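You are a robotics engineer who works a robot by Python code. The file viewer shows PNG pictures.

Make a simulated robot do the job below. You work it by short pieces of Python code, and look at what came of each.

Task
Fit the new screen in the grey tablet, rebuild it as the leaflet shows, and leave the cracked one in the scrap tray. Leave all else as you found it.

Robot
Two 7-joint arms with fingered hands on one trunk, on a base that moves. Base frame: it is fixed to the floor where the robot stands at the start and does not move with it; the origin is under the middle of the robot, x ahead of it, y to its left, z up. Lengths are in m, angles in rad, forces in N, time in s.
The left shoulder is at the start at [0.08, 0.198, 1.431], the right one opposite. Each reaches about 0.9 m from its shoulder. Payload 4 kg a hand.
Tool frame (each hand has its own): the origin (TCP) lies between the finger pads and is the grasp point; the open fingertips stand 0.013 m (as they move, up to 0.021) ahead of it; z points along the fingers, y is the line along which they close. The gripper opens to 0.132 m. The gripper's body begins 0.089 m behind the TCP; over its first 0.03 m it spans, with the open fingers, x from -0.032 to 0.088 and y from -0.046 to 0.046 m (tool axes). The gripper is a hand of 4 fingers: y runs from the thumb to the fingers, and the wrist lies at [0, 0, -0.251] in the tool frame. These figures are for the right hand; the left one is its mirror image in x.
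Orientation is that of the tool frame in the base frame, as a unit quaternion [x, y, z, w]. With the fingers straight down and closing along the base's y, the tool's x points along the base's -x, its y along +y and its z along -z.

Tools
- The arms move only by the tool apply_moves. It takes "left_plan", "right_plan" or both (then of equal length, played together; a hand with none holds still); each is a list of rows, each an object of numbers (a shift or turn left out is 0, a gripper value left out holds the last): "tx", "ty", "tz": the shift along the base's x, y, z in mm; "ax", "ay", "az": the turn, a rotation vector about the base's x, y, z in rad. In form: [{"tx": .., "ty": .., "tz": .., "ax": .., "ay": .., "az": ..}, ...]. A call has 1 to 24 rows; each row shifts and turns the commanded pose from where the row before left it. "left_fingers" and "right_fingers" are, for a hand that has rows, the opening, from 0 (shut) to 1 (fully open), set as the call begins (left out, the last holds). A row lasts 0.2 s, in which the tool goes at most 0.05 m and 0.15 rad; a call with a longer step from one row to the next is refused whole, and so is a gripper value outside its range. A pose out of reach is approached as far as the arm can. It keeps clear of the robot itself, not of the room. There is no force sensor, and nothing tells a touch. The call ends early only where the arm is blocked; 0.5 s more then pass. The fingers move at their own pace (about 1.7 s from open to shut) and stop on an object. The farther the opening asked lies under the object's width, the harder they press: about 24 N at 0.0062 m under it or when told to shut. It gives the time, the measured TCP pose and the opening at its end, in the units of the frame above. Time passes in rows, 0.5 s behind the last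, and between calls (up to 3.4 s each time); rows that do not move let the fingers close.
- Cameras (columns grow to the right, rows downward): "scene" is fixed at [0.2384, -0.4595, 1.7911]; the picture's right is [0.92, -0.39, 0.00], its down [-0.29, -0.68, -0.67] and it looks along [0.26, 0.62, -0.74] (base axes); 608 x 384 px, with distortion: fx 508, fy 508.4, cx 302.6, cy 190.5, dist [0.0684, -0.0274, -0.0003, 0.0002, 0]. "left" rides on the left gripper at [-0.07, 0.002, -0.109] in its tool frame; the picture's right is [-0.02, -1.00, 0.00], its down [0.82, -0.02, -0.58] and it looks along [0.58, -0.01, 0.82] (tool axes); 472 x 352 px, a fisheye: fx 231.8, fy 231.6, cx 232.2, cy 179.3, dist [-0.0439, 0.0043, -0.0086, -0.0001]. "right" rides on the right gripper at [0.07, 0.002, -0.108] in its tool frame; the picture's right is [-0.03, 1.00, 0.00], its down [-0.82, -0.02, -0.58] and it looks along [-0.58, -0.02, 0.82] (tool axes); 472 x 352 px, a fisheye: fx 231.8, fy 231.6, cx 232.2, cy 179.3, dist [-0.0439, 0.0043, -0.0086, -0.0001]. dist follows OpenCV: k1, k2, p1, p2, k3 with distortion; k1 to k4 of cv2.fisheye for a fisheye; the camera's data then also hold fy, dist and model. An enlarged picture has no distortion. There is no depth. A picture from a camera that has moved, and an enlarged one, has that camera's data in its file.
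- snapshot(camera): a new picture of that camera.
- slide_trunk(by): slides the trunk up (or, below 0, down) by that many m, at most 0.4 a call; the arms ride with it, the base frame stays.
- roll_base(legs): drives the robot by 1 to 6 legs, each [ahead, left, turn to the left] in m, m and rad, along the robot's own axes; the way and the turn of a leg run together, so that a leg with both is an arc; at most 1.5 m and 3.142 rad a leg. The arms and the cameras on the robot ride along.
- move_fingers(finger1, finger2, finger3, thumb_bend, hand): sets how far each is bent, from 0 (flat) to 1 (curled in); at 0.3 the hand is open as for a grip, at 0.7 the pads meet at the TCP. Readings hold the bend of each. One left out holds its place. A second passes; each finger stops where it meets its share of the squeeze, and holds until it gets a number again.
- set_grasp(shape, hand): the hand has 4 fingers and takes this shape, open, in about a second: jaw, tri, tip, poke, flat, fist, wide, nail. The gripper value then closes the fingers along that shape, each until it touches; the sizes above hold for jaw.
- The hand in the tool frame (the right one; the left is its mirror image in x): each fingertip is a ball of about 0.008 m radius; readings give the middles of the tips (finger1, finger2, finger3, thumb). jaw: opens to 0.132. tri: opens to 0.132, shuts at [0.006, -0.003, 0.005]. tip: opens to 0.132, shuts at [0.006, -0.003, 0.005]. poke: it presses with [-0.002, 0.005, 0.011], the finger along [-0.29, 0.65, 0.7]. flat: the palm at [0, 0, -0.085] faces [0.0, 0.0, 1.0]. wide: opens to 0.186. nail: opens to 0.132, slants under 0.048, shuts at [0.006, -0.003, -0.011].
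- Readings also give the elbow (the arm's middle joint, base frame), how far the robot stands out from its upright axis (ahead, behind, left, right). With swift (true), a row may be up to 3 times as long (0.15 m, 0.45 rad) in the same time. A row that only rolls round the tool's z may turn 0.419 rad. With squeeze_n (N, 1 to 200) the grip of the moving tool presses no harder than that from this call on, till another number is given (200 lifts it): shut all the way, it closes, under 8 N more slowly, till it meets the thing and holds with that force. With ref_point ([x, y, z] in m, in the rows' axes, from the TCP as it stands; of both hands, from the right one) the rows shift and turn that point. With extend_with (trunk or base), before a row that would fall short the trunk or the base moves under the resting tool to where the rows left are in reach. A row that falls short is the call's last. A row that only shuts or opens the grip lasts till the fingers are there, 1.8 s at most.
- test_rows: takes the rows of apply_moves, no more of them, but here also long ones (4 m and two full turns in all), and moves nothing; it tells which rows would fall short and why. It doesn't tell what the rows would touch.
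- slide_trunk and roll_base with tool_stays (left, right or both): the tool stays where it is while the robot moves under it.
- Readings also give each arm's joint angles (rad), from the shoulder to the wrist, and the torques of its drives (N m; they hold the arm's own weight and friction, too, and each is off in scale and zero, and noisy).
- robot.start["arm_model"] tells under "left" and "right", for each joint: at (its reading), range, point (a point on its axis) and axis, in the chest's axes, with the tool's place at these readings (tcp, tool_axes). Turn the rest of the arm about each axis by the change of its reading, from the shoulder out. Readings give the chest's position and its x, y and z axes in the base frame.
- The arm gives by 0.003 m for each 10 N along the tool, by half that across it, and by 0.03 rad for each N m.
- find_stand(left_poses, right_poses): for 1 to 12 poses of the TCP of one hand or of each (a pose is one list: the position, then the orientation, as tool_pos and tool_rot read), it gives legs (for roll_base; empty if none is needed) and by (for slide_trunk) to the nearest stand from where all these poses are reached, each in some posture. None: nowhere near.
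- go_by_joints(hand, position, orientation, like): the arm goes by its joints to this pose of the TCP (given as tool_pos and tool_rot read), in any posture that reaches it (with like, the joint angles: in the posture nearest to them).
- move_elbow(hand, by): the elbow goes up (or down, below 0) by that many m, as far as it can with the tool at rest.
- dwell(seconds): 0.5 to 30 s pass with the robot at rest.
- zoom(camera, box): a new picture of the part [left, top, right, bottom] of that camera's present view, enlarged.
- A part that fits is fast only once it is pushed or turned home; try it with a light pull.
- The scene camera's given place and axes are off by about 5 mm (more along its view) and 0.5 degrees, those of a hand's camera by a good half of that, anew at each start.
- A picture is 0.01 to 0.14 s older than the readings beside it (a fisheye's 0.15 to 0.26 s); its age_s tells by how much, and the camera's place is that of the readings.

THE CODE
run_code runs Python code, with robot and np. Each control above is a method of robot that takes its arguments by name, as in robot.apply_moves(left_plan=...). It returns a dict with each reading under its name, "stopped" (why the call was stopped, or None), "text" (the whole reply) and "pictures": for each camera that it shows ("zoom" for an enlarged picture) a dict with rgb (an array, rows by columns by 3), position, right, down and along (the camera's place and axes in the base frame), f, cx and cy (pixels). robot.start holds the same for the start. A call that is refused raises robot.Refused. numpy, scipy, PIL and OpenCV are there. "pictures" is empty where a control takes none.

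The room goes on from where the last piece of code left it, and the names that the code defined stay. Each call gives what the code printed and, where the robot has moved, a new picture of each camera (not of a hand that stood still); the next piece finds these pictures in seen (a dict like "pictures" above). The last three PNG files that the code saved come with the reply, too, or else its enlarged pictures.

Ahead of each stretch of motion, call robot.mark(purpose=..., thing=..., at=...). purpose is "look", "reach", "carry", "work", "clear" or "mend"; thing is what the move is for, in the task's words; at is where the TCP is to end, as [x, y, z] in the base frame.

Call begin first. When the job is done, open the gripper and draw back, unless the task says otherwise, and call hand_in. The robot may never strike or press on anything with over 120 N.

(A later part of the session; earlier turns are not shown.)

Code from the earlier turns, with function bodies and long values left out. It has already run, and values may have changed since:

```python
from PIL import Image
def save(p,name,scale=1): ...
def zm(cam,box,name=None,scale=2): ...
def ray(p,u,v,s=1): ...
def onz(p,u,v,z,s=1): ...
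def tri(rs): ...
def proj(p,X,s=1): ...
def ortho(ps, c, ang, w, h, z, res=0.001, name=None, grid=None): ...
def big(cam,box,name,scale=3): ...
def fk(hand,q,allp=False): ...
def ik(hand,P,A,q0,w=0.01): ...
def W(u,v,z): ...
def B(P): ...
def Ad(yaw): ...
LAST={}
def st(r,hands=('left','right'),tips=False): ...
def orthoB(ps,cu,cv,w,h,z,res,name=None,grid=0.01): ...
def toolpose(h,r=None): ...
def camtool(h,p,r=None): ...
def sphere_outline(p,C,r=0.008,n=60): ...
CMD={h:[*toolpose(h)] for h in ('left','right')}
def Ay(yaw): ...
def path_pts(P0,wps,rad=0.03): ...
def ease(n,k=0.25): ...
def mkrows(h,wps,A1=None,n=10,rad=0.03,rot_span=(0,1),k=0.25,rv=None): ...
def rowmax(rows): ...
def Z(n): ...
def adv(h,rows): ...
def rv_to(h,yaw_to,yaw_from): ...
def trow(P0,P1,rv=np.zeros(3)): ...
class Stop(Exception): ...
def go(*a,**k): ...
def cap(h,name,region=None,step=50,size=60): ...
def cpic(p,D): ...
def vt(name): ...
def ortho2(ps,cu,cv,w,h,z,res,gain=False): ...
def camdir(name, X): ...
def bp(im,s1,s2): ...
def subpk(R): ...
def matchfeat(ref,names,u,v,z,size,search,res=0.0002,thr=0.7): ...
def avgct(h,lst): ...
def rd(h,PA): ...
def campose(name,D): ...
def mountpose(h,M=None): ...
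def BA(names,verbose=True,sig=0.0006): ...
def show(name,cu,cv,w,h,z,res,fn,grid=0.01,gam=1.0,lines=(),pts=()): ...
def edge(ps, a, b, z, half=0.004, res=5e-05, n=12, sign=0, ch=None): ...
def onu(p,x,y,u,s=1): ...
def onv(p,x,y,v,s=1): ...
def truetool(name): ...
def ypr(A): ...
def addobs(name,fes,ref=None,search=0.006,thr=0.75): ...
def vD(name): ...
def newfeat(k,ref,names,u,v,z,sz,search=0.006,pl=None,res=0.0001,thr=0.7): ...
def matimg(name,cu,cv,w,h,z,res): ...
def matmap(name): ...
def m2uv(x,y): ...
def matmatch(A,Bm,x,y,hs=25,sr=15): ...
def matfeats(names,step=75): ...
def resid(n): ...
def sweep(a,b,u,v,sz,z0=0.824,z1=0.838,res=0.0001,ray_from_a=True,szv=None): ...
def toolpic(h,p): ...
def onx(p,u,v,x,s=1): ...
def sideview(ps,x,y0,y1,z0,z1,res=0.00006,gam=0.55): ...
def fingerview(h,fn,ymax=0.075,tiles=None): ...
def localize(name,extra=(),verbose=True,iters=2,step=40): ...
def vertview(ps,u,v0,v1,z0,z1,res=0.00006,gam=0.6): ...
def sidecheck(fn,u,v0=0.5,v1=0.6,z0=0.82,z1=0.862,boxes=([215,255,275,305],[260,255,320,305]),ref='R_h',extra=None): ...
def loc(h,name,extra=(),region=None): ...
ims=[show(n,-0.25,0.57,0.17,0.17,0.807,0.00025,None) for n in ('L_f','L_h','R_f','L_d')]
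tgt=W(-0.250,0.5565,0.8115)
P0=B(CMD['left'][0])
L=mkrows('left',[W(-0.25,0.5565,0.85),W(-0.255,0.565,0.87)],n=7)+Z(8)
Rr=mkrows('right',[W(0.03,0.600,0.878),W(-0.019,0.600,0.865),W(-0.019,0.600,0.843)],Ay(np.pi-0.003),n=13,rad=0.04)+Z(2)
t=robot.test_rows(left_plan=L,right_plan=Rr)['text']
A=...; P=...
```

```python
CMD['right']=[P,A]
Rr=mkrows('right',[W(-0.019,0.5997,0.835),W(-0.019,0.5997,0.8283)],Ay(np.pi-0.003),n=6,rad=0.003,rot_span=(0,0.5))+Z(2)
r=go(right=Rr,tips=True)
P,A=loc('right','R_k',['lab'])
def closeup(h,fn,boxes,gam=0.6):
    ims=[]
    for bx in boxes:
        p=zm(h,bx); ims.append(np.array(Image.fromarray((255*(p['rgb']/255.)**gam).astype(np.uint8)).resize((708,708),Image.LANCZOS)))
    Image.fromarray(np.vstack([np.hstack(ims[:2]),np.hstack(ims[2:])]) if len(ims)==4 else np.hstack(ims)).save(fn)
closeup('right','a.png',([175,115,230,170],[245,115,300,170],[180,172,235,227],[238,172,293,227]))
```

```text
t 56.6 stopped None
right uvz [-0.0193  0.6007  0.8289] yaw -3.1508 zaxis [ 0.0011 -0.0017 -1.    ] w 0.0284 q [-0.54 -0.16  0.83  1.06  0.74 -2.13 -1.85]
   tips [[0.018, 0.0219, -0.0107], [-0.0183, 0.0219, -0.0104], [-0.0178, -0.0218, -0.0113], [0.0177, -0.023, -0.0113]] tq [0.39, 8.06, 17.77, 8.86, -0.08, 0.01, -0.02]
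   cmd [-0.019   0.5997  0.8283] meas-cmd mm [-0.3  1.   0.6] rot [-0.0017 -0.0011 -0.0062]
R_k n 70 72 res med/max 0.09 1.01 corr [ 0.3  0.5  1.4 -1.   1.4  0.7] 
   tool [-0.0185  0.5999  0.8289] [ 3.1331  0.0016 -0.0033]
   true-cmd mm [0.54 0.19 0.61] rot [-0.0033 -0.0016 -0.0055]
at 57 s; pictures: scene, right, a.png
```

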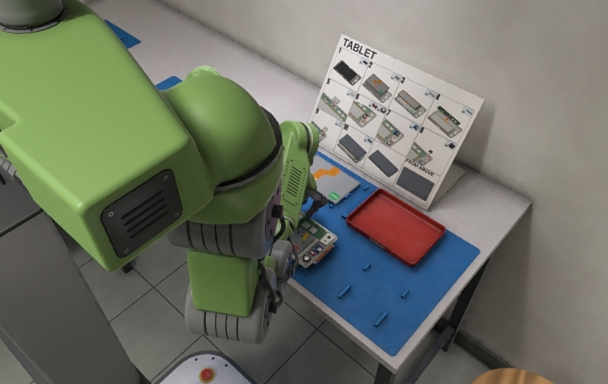

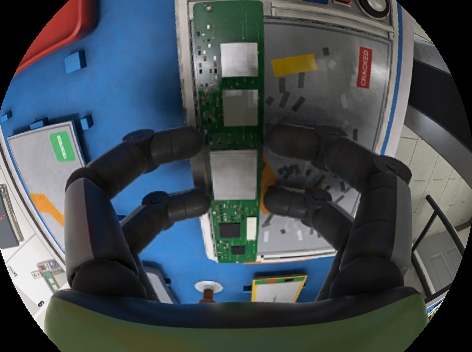

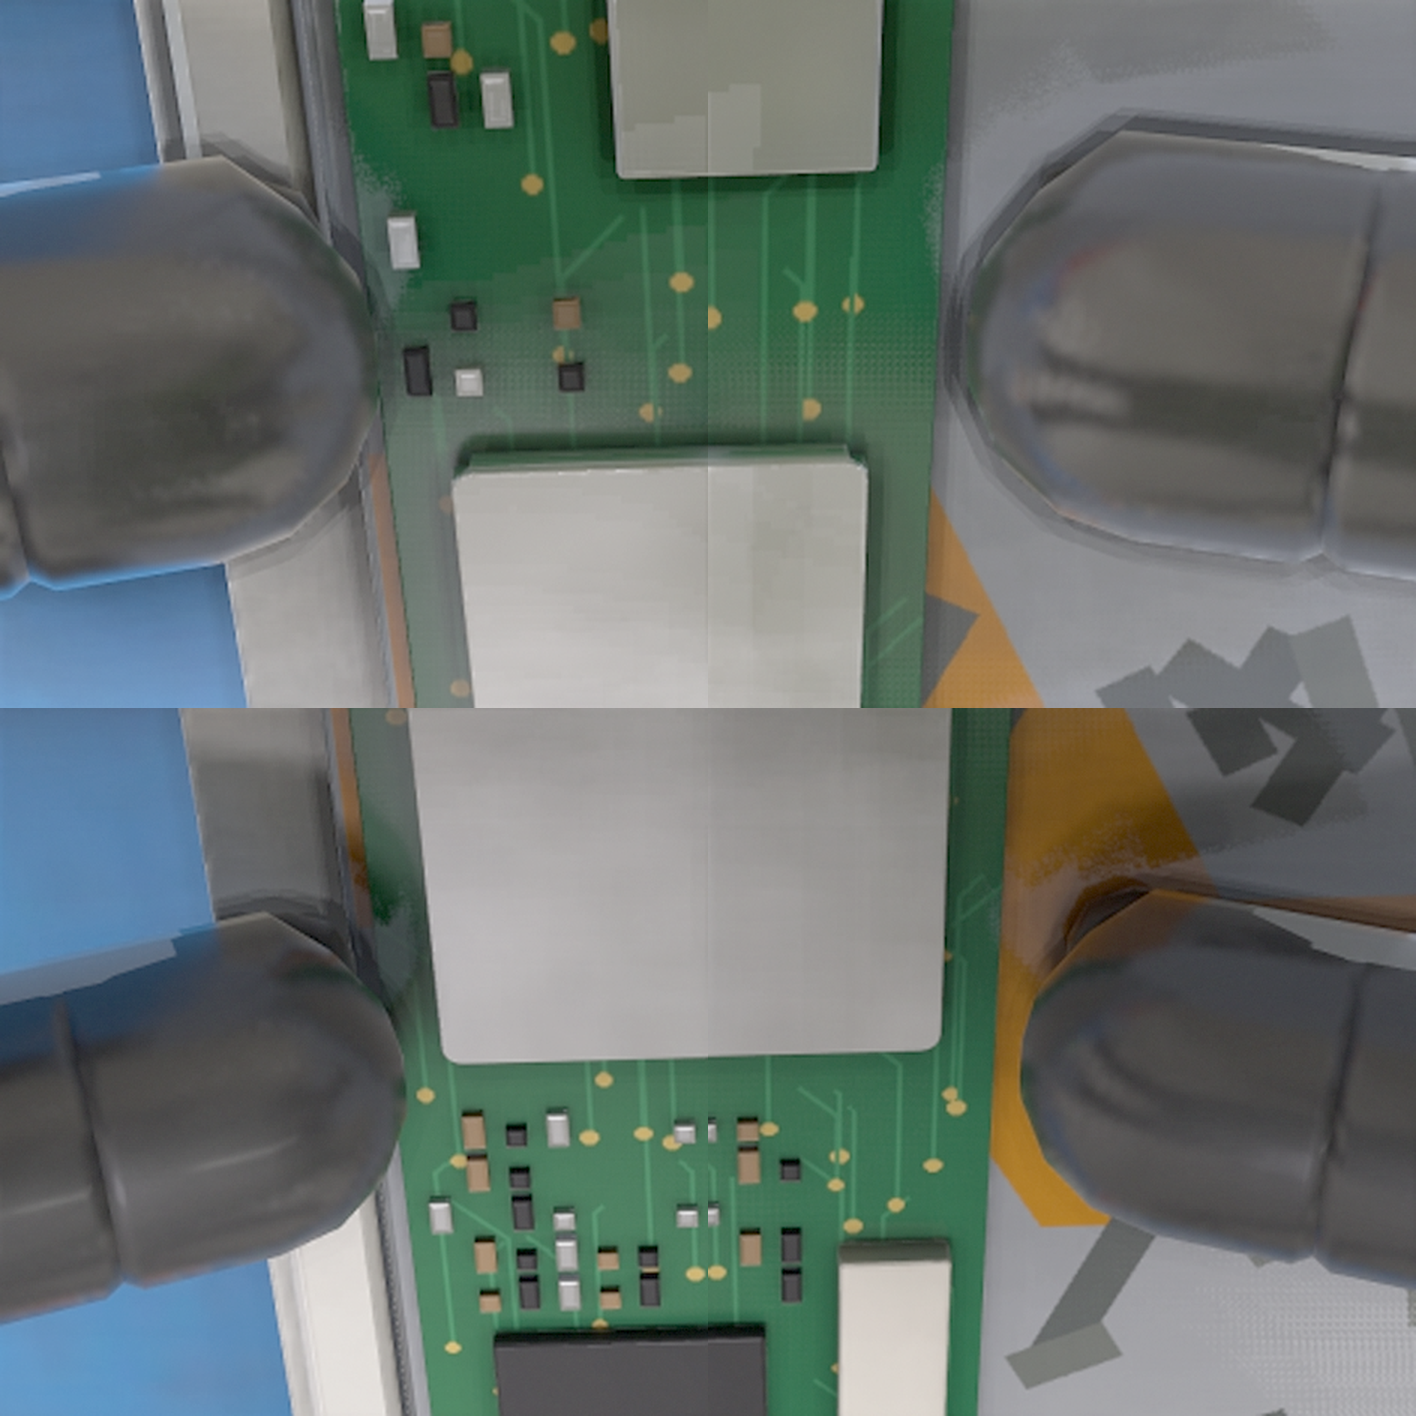

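```python
r=go(right=[dict(tz=-1.5)]+Z(1),tips=True)
P,A=loc('right','R_l',['lab'],region=(20,0,310,280))
closeup('right','a.png',([175,115,230,170],[245,115,300,170]))
```

```text
t 57.1 stopped None
right uvz [-0.0177  0.6     0.8295] yaw -3.1508 zaxis [ 0.0011 -0.0017 -1.    ] w 0.0286 q [-0.54 -0.16  0.82  1.06  0.74 -2.13 -1.85]
   tips [[0.018, 0.0219, -0.0107], [-0.0183, 0.0219, -0.0104], [-0.0178, -0.0218, -0.0113], [0.0177, -0.023, -0.0113]] tq [0.2, 8.71, 16.47, 7.58, -0.09, 0.1, -0.04]
   cmd [-0.019   0.5997  0.8268] meas-cmd mm [1.3 0.3 2.7] rot [-0.0017 -0.0011 -0.0062]
R_l n 69 71 res med/max 0.08 0.66 corr [ 0.4  0.5  1.  -0.8  1.5  0.4] 
   tool [-0.0183  0.5999  0.8288] [ 3.1335  0.0017 -0.0026]
   true-cmd mm [0.66 0.16 1.97] rot [-0.0026 -0.0017 -0.0051]
at 57 s; pictures: scene, a.png
```

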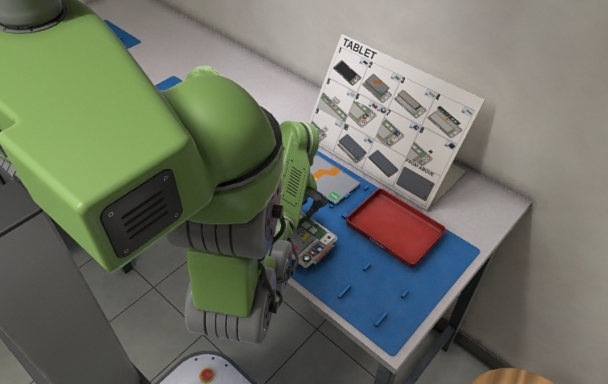

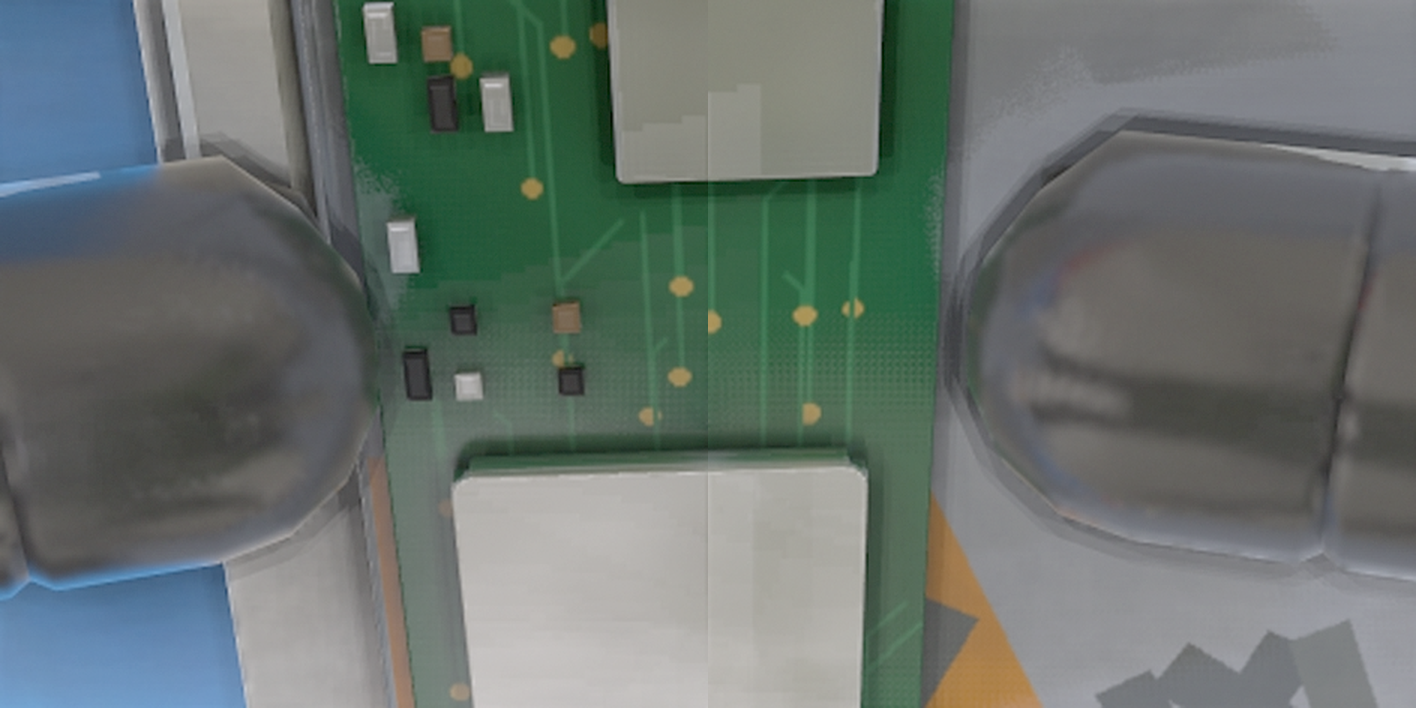

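```python
r=go(right=Z(1),right_fingers=0.0,squeeze_n=10,tips=True)
r=robot.dwell(seconds=0.5); st(r,['right'],True)
closeup('right','a.png',([175,115,230,170],[245,115,300,170],[180,172,235,227],[238,172,293,227]))
closeup('right','b.png',([185,0,240,55],[205,220,260,275]))
```

```text
t 58.1 stopped None
right uvz [-0.0177  0.6004  0.8296] yaw -3.1508 zaxis [ 0.0011 -0.0017 -1.    ] w 0.0235 q [-0.54 -0.16  0.82  1.06  0.73 -2.13 -1.85]
   tips [[0.0183, 0.0204, -0.0117], [-0.0171, 0.0205, -0.0109], [-0.0177, -0.0204, -0.0112], [0.0183, -0.02, -0.0114]] tq [-0.52, 7.01, 15.53, 7.72, -0.14, 0.0, 0.02]
   cmd [-0.019   0.5997  0.8268] meas-cmd mm [1.3 0.7 2.8] rot [-0.0017 -0.0011 -0.0062]
t 58.6 stopped None
right uvz [-0.0177  0.6004  0.8296] yaw -3.1481 zaxis [ 0.  0. -1.] w 0.0236 q [-0.54 -0.16  0.82  1.06  0.73 -2.13 -1.85]
   tips [[0.0183, 0.0204, -0.0117], [-0.0171, 0.0205, -0.0109], [-0.0177, -0.0204, -0.0112], [0.0183, -0.02, -0.0114]] tq [-0.08, 7.24, 15.94, 7.39, 0.03, 0.0, 0.0]
at 59 s; pictures: scene, right, a.png, b.png
```

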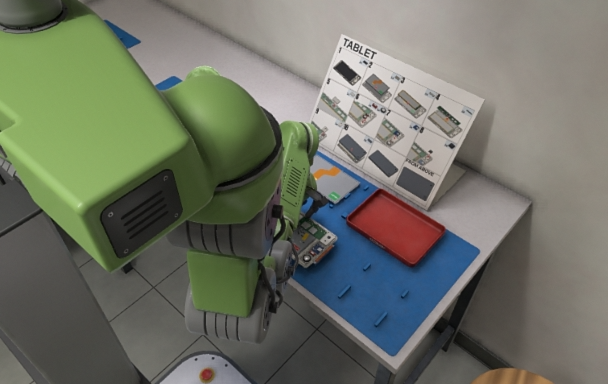

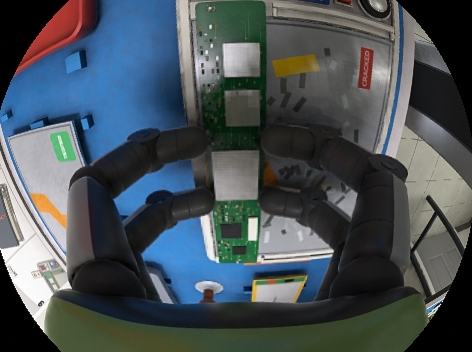

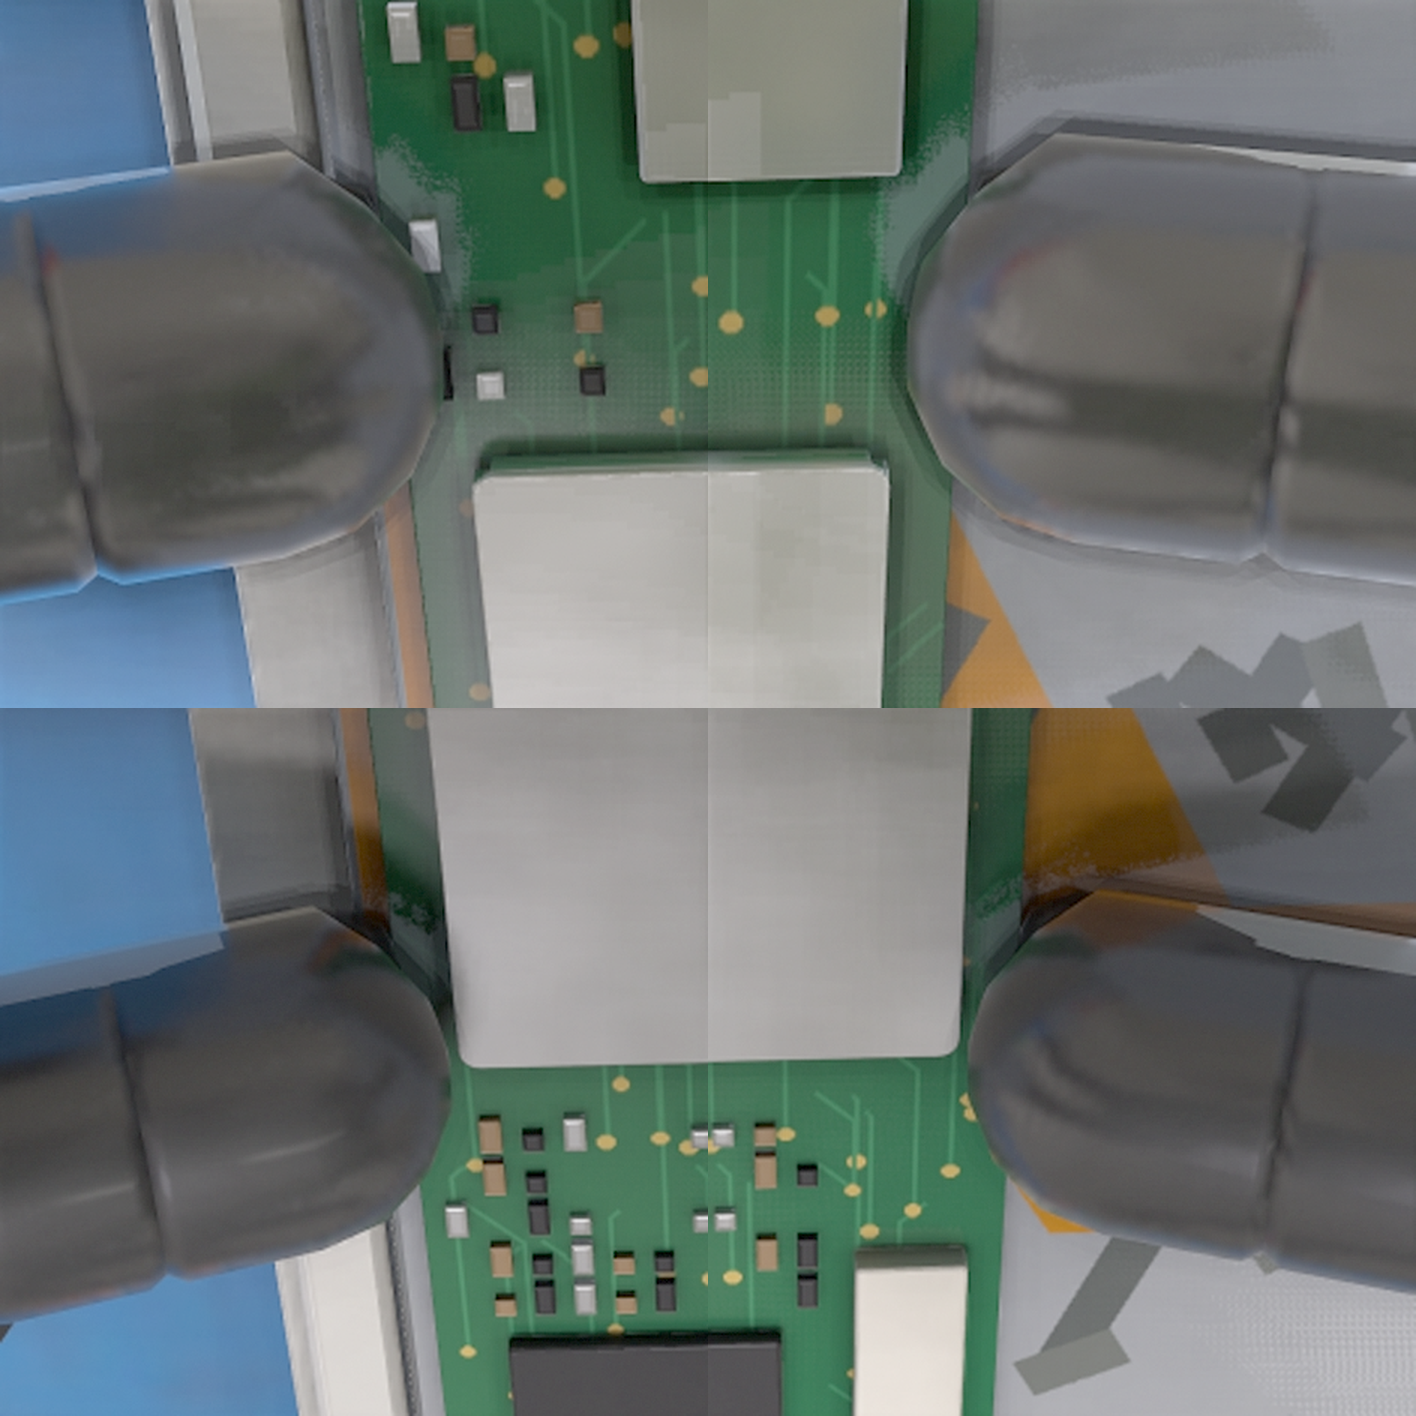

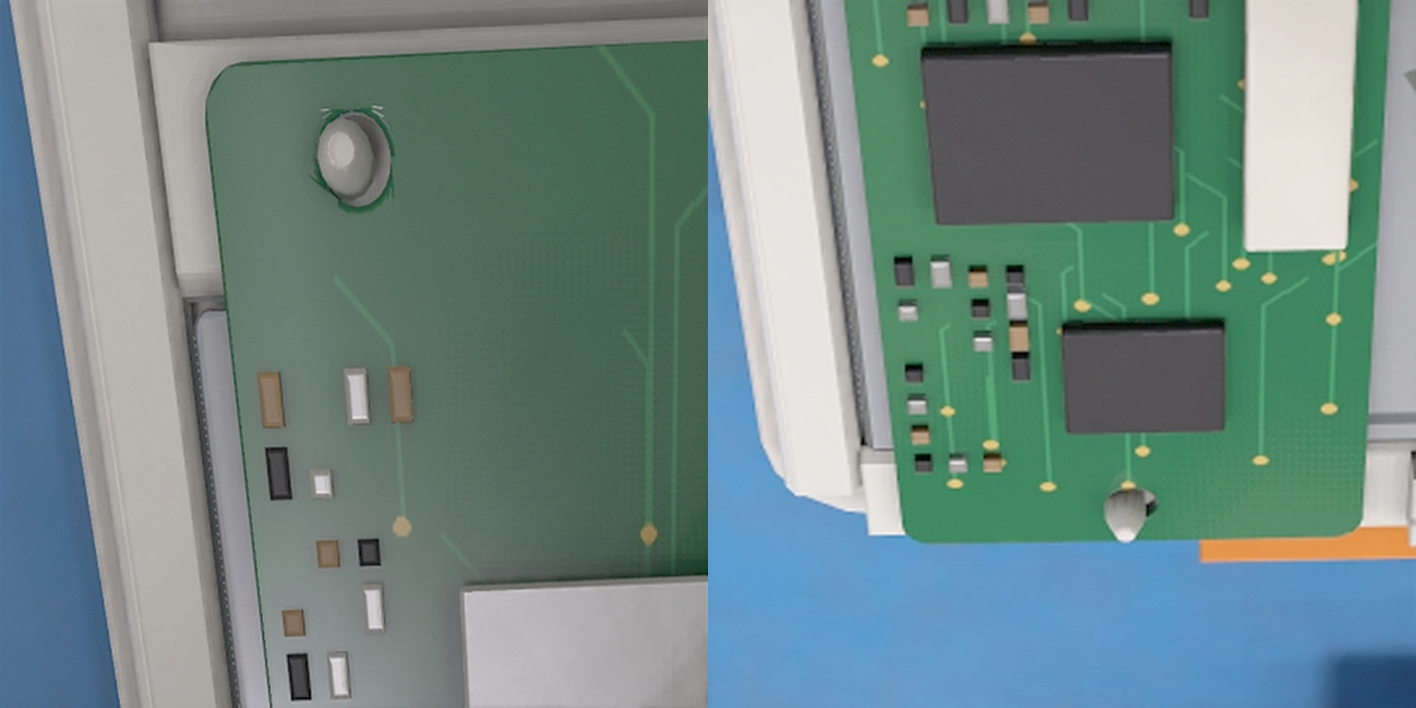

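```python
robot.mark(purpose='work',thing='main board of the tablet',at=list(W(-0.019,0.6,0.842)))
r=go(right=[dict(tz=2.0)]*4+[dict(tz=3.5)]*2+Z(1),tips=True)
closeup('right','a.png',([175,115,230,170],[245,115,300,170],[185,0,240,55],[205,220,260,275]))
```

```text
t 60.2 stopped None
right uvz [-0.019   0.5999  0.8432] yaw -3.1508 zaxis [-0.0006 -0.0028 -1.    ] w 0.0229 q [-0.55 -0.18  0.87  1.06  0.77 -2.18 -1.82]
   tips [[0.0177, 0.0184, -0.0113], [-0.0182, 0.0189, -0.0112], [-0.0184, -0.0195, -0.0101], [0.0172, -0.0204, -0.0101]] tq [0.76, 8.94, 17.68, 7.78, -0.05, -0.02, 0.0]
   cmd [-0.019   0.5997  0.8418] meas-cmd mm [0.  0.2 1.4] rot [-0.0028  0.0006 -0.0062]
at 60 s; pictures: scene, right, a.png
```

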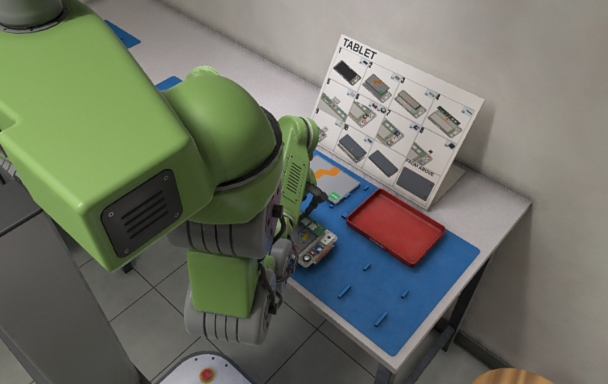

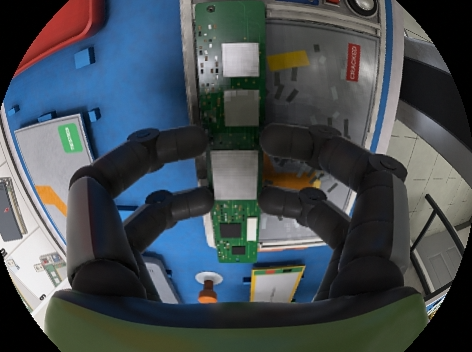

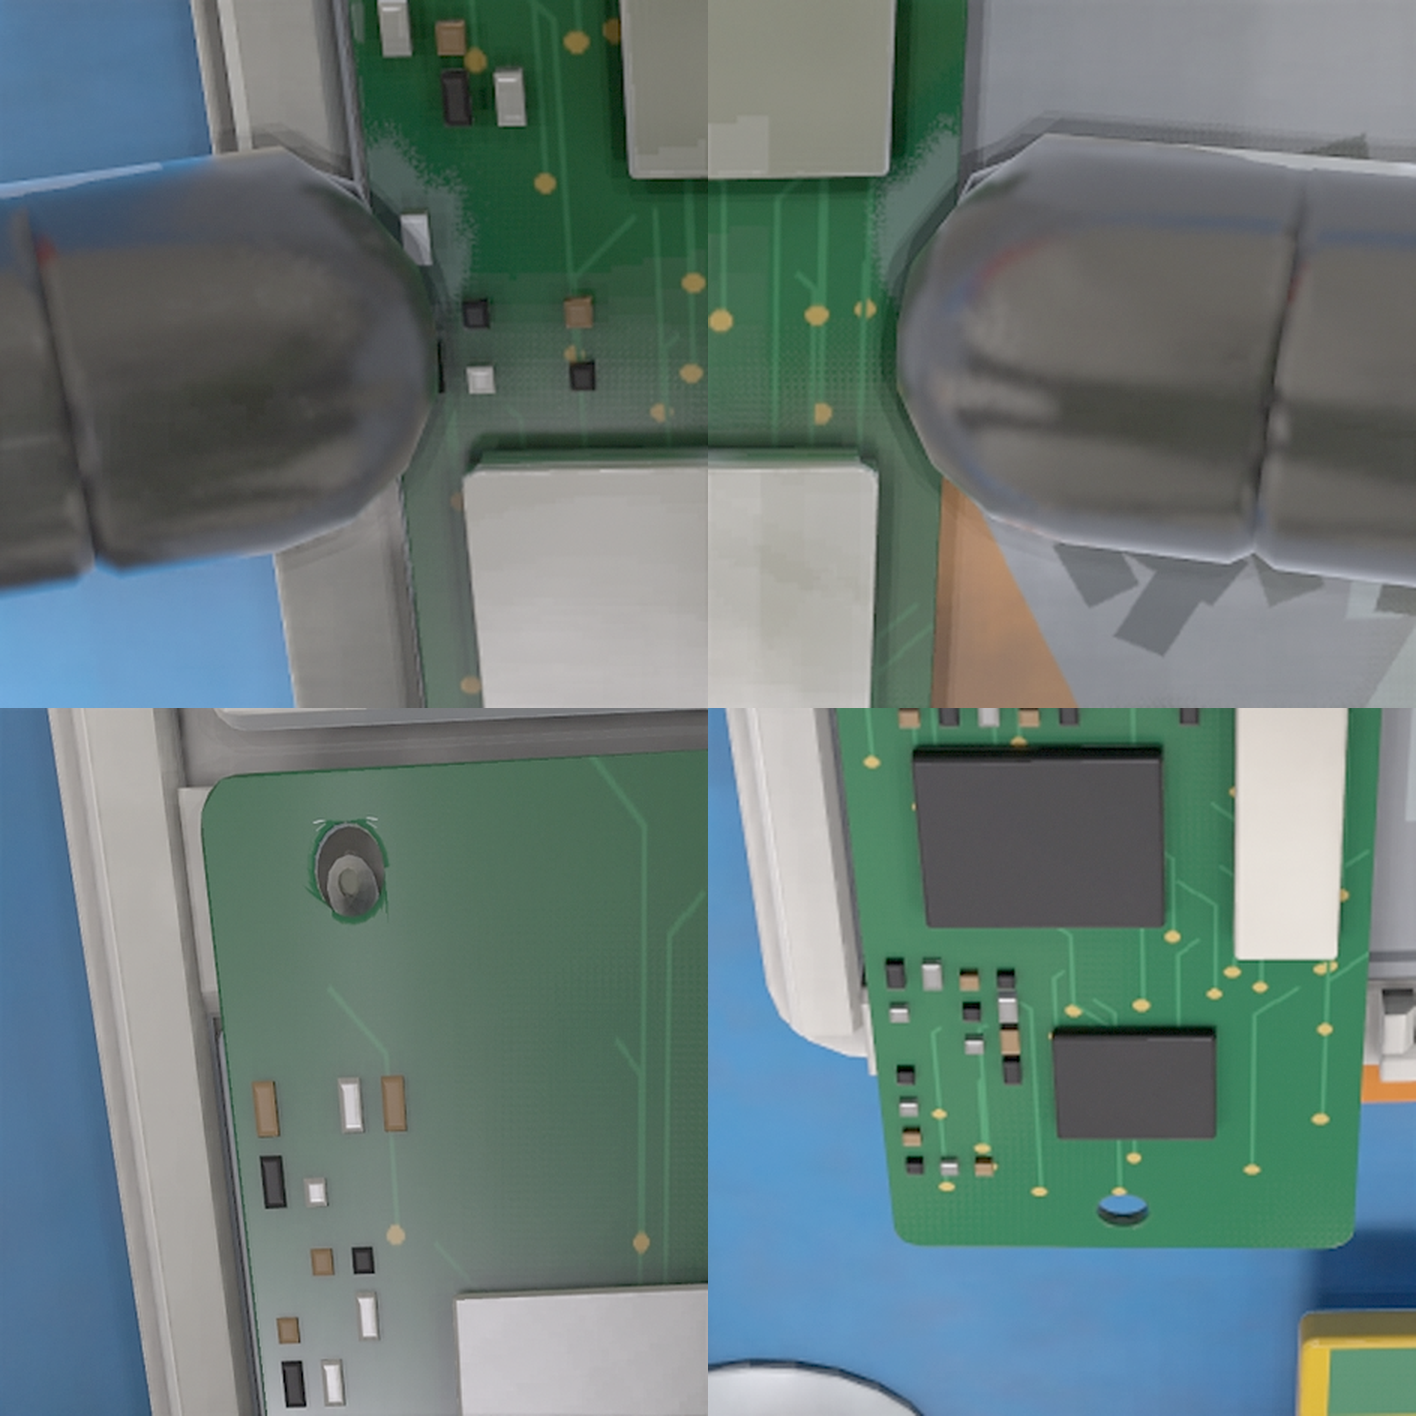

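```python
cap('right','R_m',(170,0,300,280),step=45,size=55)   # board in hand, for later
tgt=W(0.2375,0.531,0.8065)
robot.mark(purpose='carry',thing='main board of the tablet',at=list(tgt))
P0=B(CMD['right'][0])
Rr=mkrows('right',[W(P0[0],P0[1],0.862),W(0.2375,0.531,0.862),W(0.2375,0.531,0.8105)],n=20,rad=0.025)+[dict(tz=-2.0)]*2+Z(1)
print(rowmax(Rr)); t=robot.test_rows(right_plan=Rr)['text'];print(t)
if 'every row' in t:
    r=go(right=Rr,tips=True)
    closeup('right','a.png',([175,115,230,170],[245,115,300,170],[185,0,240,55],[205,220,260,275]))
```

```text
(np.float64(20.13626860188912), np.float64(0.0))
every row is in reach
right fingertips at the last pose, as now bent (base frame): [[0.572, -0.016, 0.819], [0.557, 0.017, 0.819], [0.593, 0.033, 0.818], [0.608, 0.0, 0.818]]
t 64.9 stopped None
right uvz [0.2373 0.5308 0.8086] yaw -3.1508 zaxis [ 0.0028 -0.0006 -1.    ] w 0.0229 q [ 0.15 -0.58  0.79  1.52  0.74 -2.14 -2.53]
   tips [[0.0187, 0.0196, -0.0108], [-0.0174, 0.0203, -0.0098], [-0.0177, -0.0198, -0.0109], [0.0175, -0.0204, -0.0113]] tq [-0.06, 2.86, 14.18, 8.98, -0.08, 0.1, -0.07]
   cmd [0.2375 0.531  0.8065] meas-cmd mm [-0.2 -0.2  2.1] rot [-0.0006 -0.0028 -0.0062]
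at 65 s; pictures: scene, right, a.png
```

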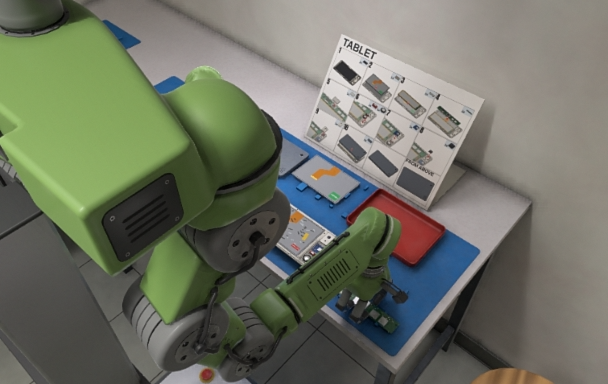

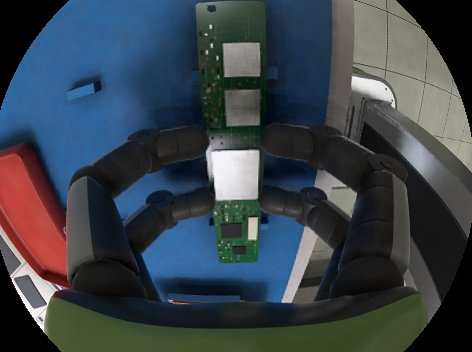

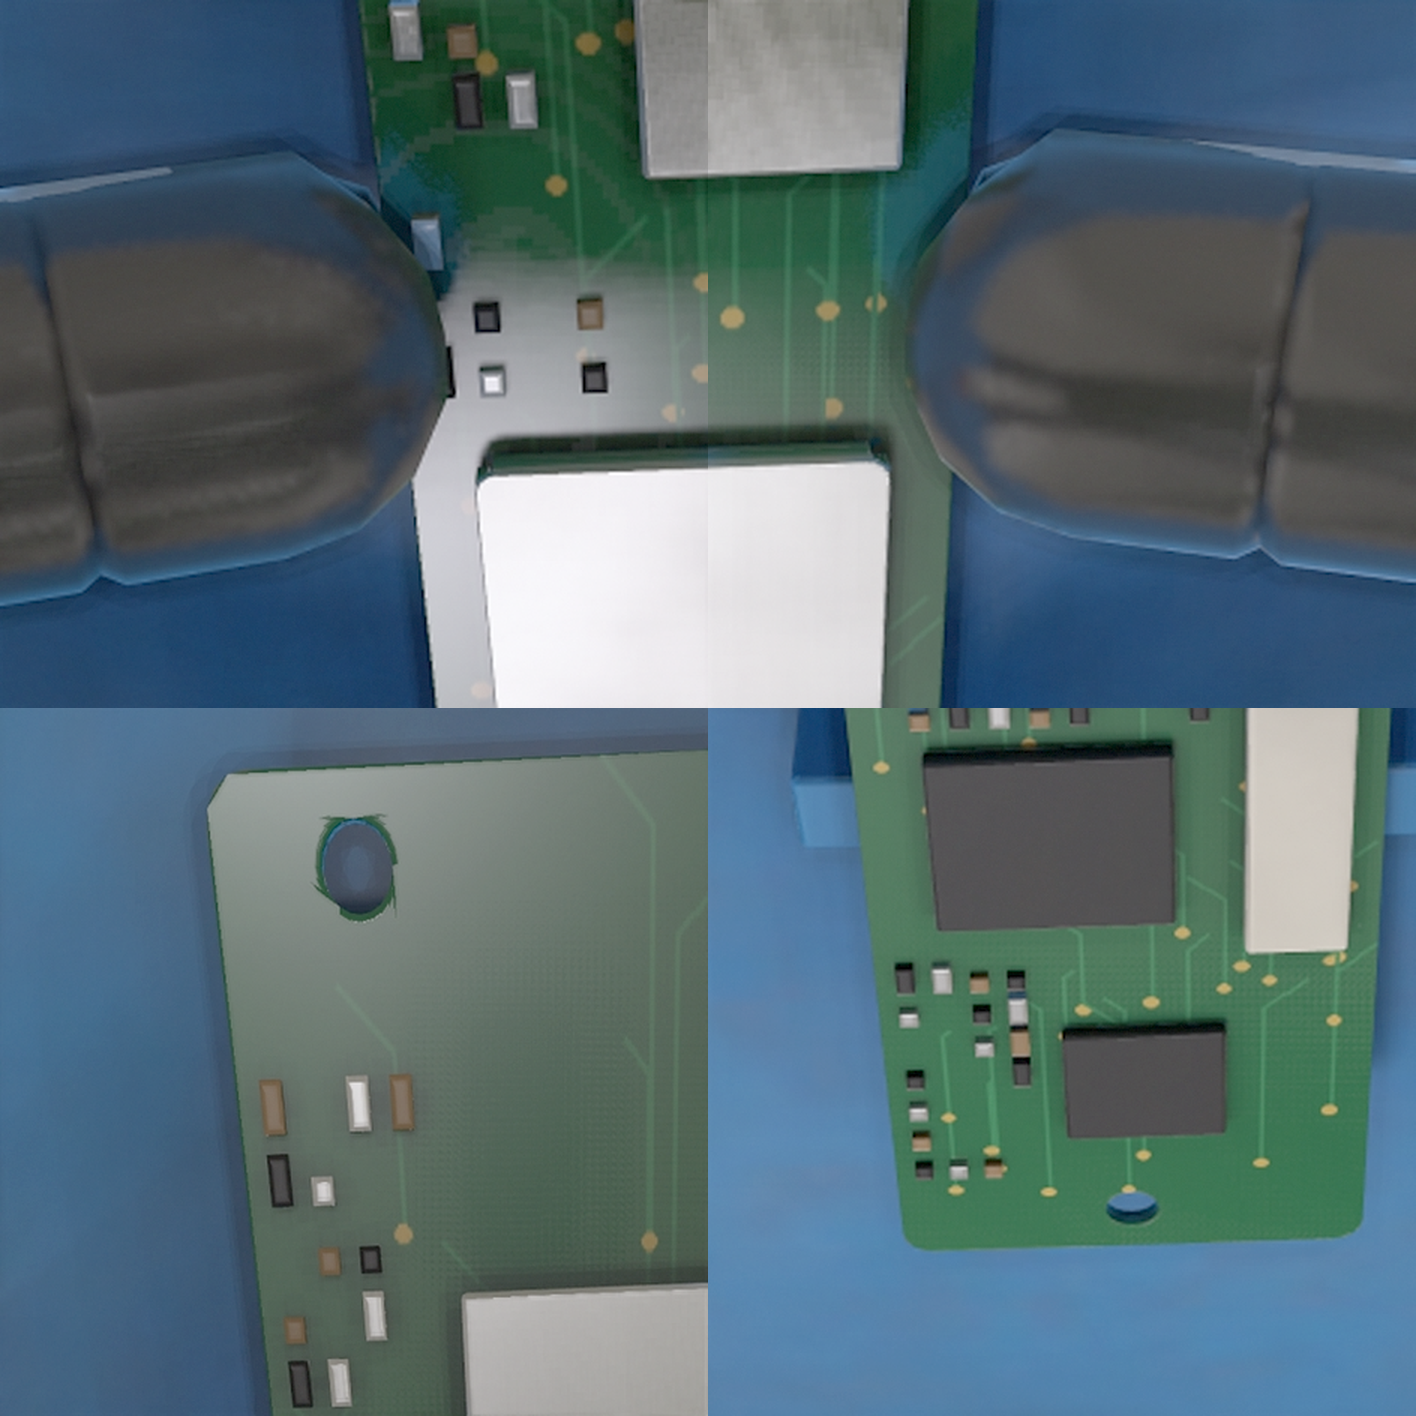

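```python
cap('scene','S2',(285,200,345,270),step=35,size=60)
BRDREST=[c.copy() for c in CMD['right']]
robot.mark(purpose='clear',thing='main board of the tablet',at=list(W(0.2375,0.535,0.85)))
r=go(right=[dict(tz=1.0),dict(tz=0.0)],right_fingers=0.036/0.132,tips=True)
Rr=mkrows('right',[W(0.2375,0.531,0.845),W(0.19,0.54,0.875),W(0.10,0.555,0.878)],n=9,rad=0.03)
r=go(right=Rr,squeeze_n=24,tips=True)
robot.mark(purpose='reach',thing='cracked screen',at=list(W(-0.0012,0.567,0.844)))
r=robot.move_fingers(finger2=0.45,finger3=0.45,hand='right'); st(r,['right'],True); print(r['right_bend'])
Rr=mkrows('right',[W(0.02,0.567,0.875),W(-0.0012,0.567,0.858)],Ay(np.pi+0.001),n=8,rad=0.03)+Z(2)
r=go(right=Rr,tips=True); print(r['right_bend'])
P,A=loc('right','R_n',['lab'])
show('R_n',-0.007,0.566,0.224,0.14,0.8298,0.00016,'a.png');
```

```text
t 65.8 stopped None
right uvz [0.2365 0.5322 0.8092] yaw -3.1508 zaxis [ 0.0028 -0.0006 -1.    ] w 0.0293 q [ 0.15 -0.58  0.79  1.52  0.74 -2.15 -2.53]
   tips [[0.0176, 0.0237, -0.0093], [-0.0182, 0.024, -0.01], [-0.0174, -0.0243, -0.0114], [0.0177, -0.025, -0.0108]] tq [0.25, 3.23, 14.15, 8.51, -0.02, 0.03, -0.04]
   cmd [0.2375 0.531  0.8075] meas-cmd mm [-1.   1.2  1.7] rot [-0.0006 -0.0028 -0.0062]
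t 68.1 stopped None
right uvz [0.1003 0.5543 0.8788] yaw -3.1508 zaxis [ 0.0028 -0.0006 -1.    ] w 0.0336 q [-0.3  -0.6   1.1   1.36  0.89 -2.38 -1.93]
   tips [[0.0182, 0.0261, -0.0106], [-0.0181, 0.0258, -0.0102], [-0.0182, -0.0259, -0.0105], [0.0178, -0.0263, -0.0104]] tq [0.63, 4.43, 16.01, 8.53, 0.05, 0.11, -0.04]
   cmd [0.1   0.555 0.878] meas-cmd mm [ 0.3 -0.7  0.8] rot [-0.0006 -0.0028 -0.0062]
t 69.4 stopped None
right uvz [0.1007 0.5545 0.8786] yaw -3.1508 zaxis [ 0.0011 -0.0017 -1.    ] w 0.0372 q [-0.3  -0.6   1.1   1.37  0.89 -2.38 -1.93]
   tips [[0.0182, 0.0261, -0.0106], [-0.0183, 0.0362, 0.0002], [-0.0175, -0.0351, 0.0001], [0.0178, -0.0263, -0.0104]] tq [0.03, 4.85, 16.55, 8.44, -0.07, 0.04, 0.0]
[0.63, 0.54, 0.55, 0.49]
t 71.5 stopped None
right uvz [-0.002   0.5682  0.8596] yaw -3.1508 zaxis [ 0.0028 -0.0006 -1.    ] w 0.037 q [-0.55 -0.37  1.03  1.15  0.81 -2.26 -1.76]
   tips [[0.0182, 0.0261, -0.0106], [-0.0175, 0.0491, 0.0066], [-0.0181, -0.049, 0.0049], [0.0178, -0.0263, -0.0104]] tq [0.34, 6.63, 17.84, 9.05, -0.02, 0.1, -0.09]
   cmd [-0.0012  0.567   0.858 ] meas-cmd mm [-0.8  1.2  1.6] rot [-0.0006 -0.0028 -0.0102]
[0.63, 0.45, 0.45, 0.99]
R_n n 92 94 res med/max 0.09 0.35 corr [1.6 0.6 0.2 0.2 2.2 1.1] 
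   tool [-0.0014  0.5679  0.8599] [ 3.1334  0.0057 -0.0001]
   true-cmd mm [-0.2   0.89  1.9 ] rot [-0.0001 -0.0057 -0.0092]
at 72 s; pictures: scene, right, a.png
```

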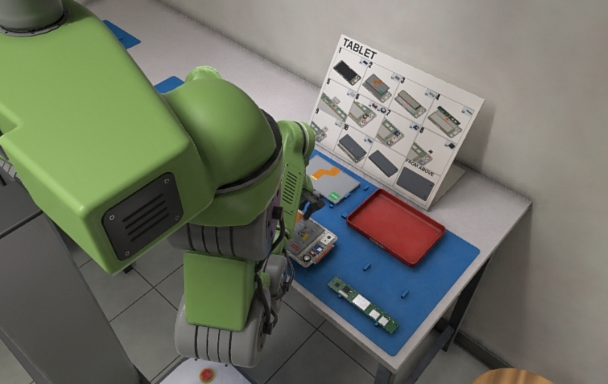

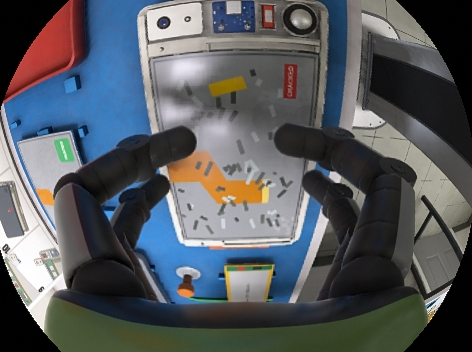

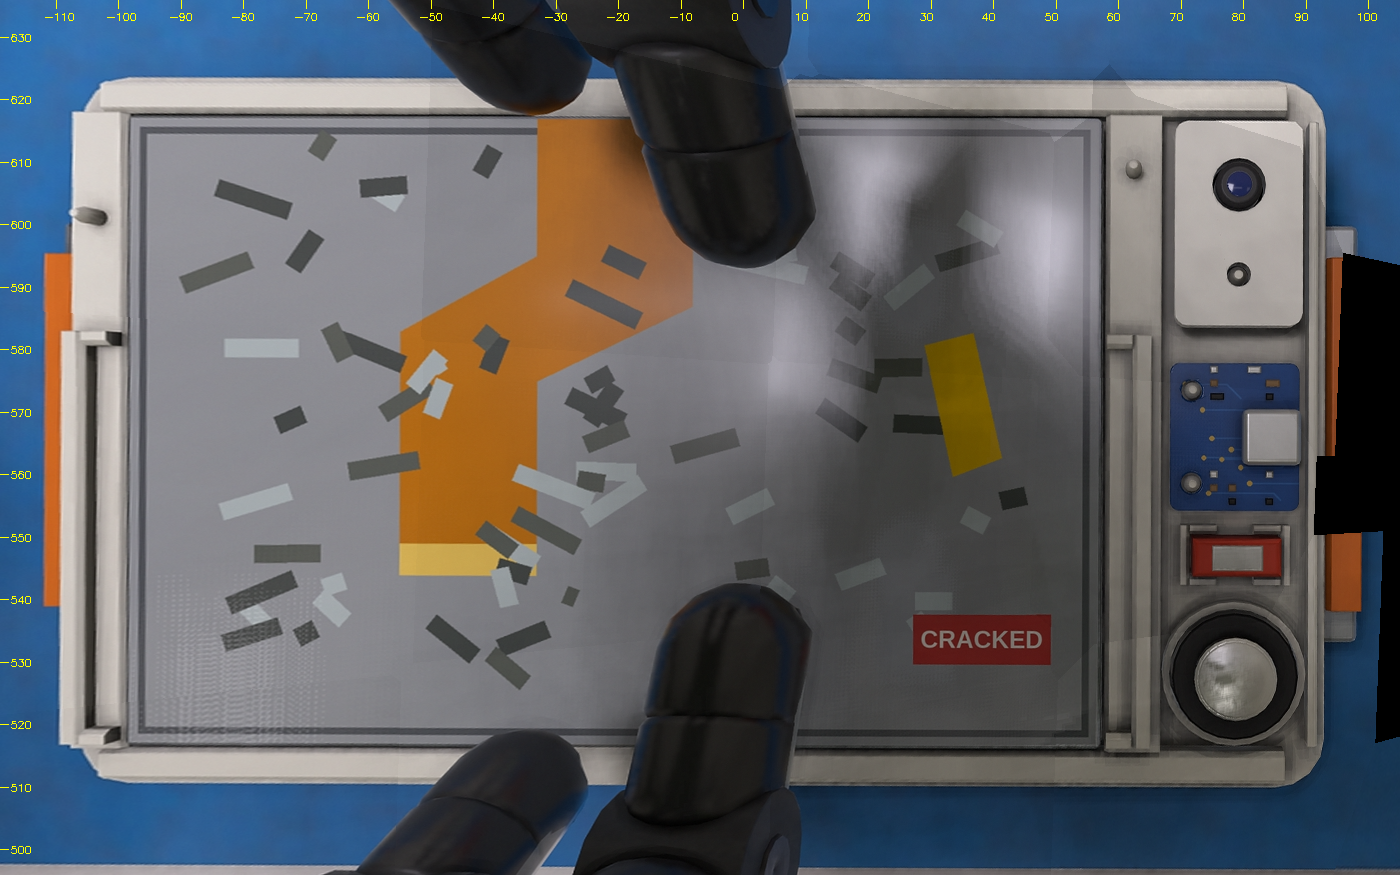

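```python
A_cmd=CMD['right'][1]
CMD['right']=[P,A]
Rr=mkrows('right',[W(-0.002,0.5668,0.849),W(-0.002,0.5668,0.8434)],Ay(np.pi-0.005),n=6,rad=0.003,rot_span=(0,0.5))+Z(2)
r=go(right=Rr,tips=True)
P,A=loc('right','R_o',['lab'])
for t in LAST['right_fingertips']: print(B(P+A@np.array(t)))
closeup('right','a.png',([125,155,185,215],[290,155,350,215]))
```

```text
t 73.6 stopped None
right uvz [-0.0034  0.5656  0.8462] yaw -3.1409 zaxis [-0.0086  0.0135 -0.9999] w 0.037 q [-0.56 -0.37  0.98  1.17  0.77 -2.19 -1.81]
   tips [[0.0182, 0.0261, -0.0106], [-0.018, 0.0496, 0.0047], [-0.0181, -0.0489, 0.0058], [0.0178, -0.0263, -0.0104]] tq [0.11, 5.09, 14.71, 6.94, -0.12, 0.21, -0.06]
   cmd [-0.002   0.5668  0.8434] meas-cmd mm [-1.4 -1.2  2.8] rot [0.0135 0.0086 0.0057]
R_o n 81 83 res med/max 0.09 0.47 corr [ 0.8  2.1  1.4 -0.7  2.3  1.1] 
   tool [-0.0024  0.5658  0.8453] [ 3.141  -0.0054  0.0125]
   true-cmd mm [-0.4  -1.01  1.87] rot [0.0125 0.0054 0.0044]
[0.0158 0.5395 0.8554]
[-0.0205  0.5163  0.8401]
[-0.0205  0.6148  0.8402]
[0.0155 0.5919 0.8559]
at 74 s; pictures: scene, right, a.png
```

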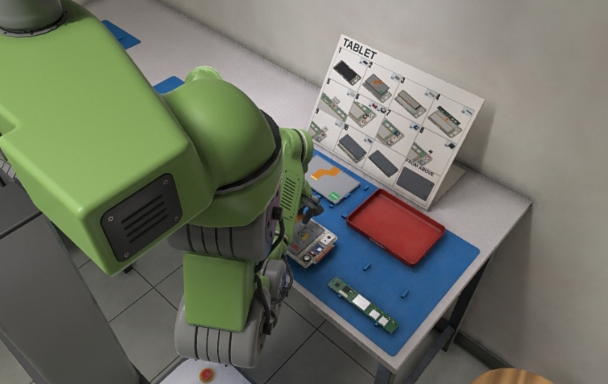

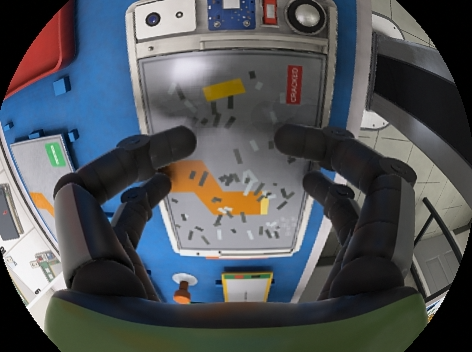

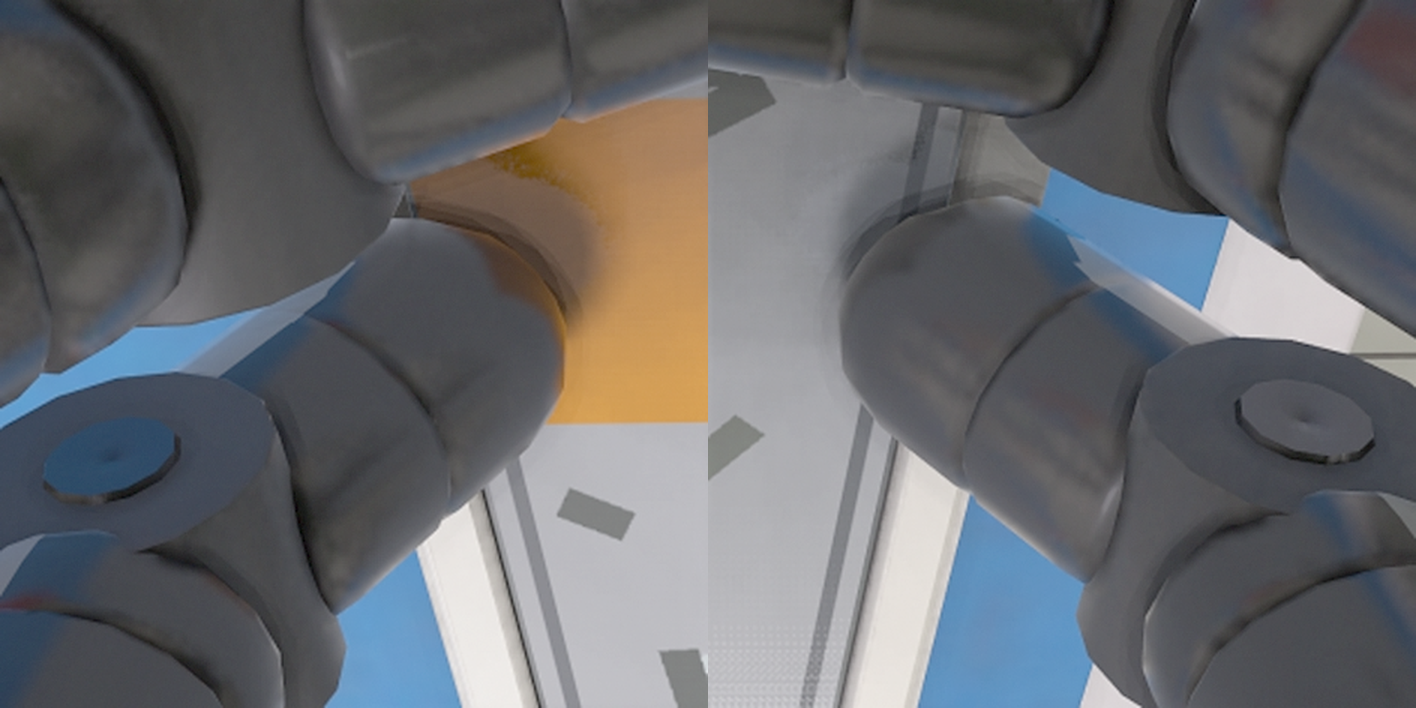

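```python
r=robot.move_fingers(finger2=0.432,finger3=0.432,hand='right'); st(r,['right'],True); print(r['right_bend'])
P,A=loc('right','R_p',['lab'])
for t in LAST['right_fingertips']: print(B(P+A@np.array(t)))
closeup('right','a.png',([120,155,180,215],[295,155,355,215]))
```

```text
t 74.9 stopped None
right uvz [-0.0023  0.5667  0.8438] yaw -3.1436 zaxis [-0.0054  0.0084 -0.9999] w 0.0371 q [-0.55 -0.37  0.98  1.16  0.78 -2.2  -1.81]
   tips [[0.0182, 0.0261, -0.0106], [-0.0176, 0.0543, 0.0066], [-0.0175, -0.0487, 0.0049], [0.0178, -0.0263, -0.0104]] tq [-0.04, 5.26, 14.81, 7.42, 0.15, -0.04, -0.08]
[0.63, 0.42, 0.45, 0.4]
R_p n 81 83 res med/max 0.1 0.43 corr [ 1.  -1.  -0.5 -0.1  0.9  1.8] 
   tool [-0.0021  0.5665  0.8436] [ 3.141  -0.0036  0.0034]
   true-cmd mm [-0.12 -0.28  0.17] rot [0.0034 0.0036 0.0045]
[0.0161 0.5404 0.854 ]
[-0.0198  0.5122  0.8369]
[-0.0196  0.6152  0.8389]
[0.0157 0.5928 0.854 ]
at 75 s; pictures: scene, a.png
```

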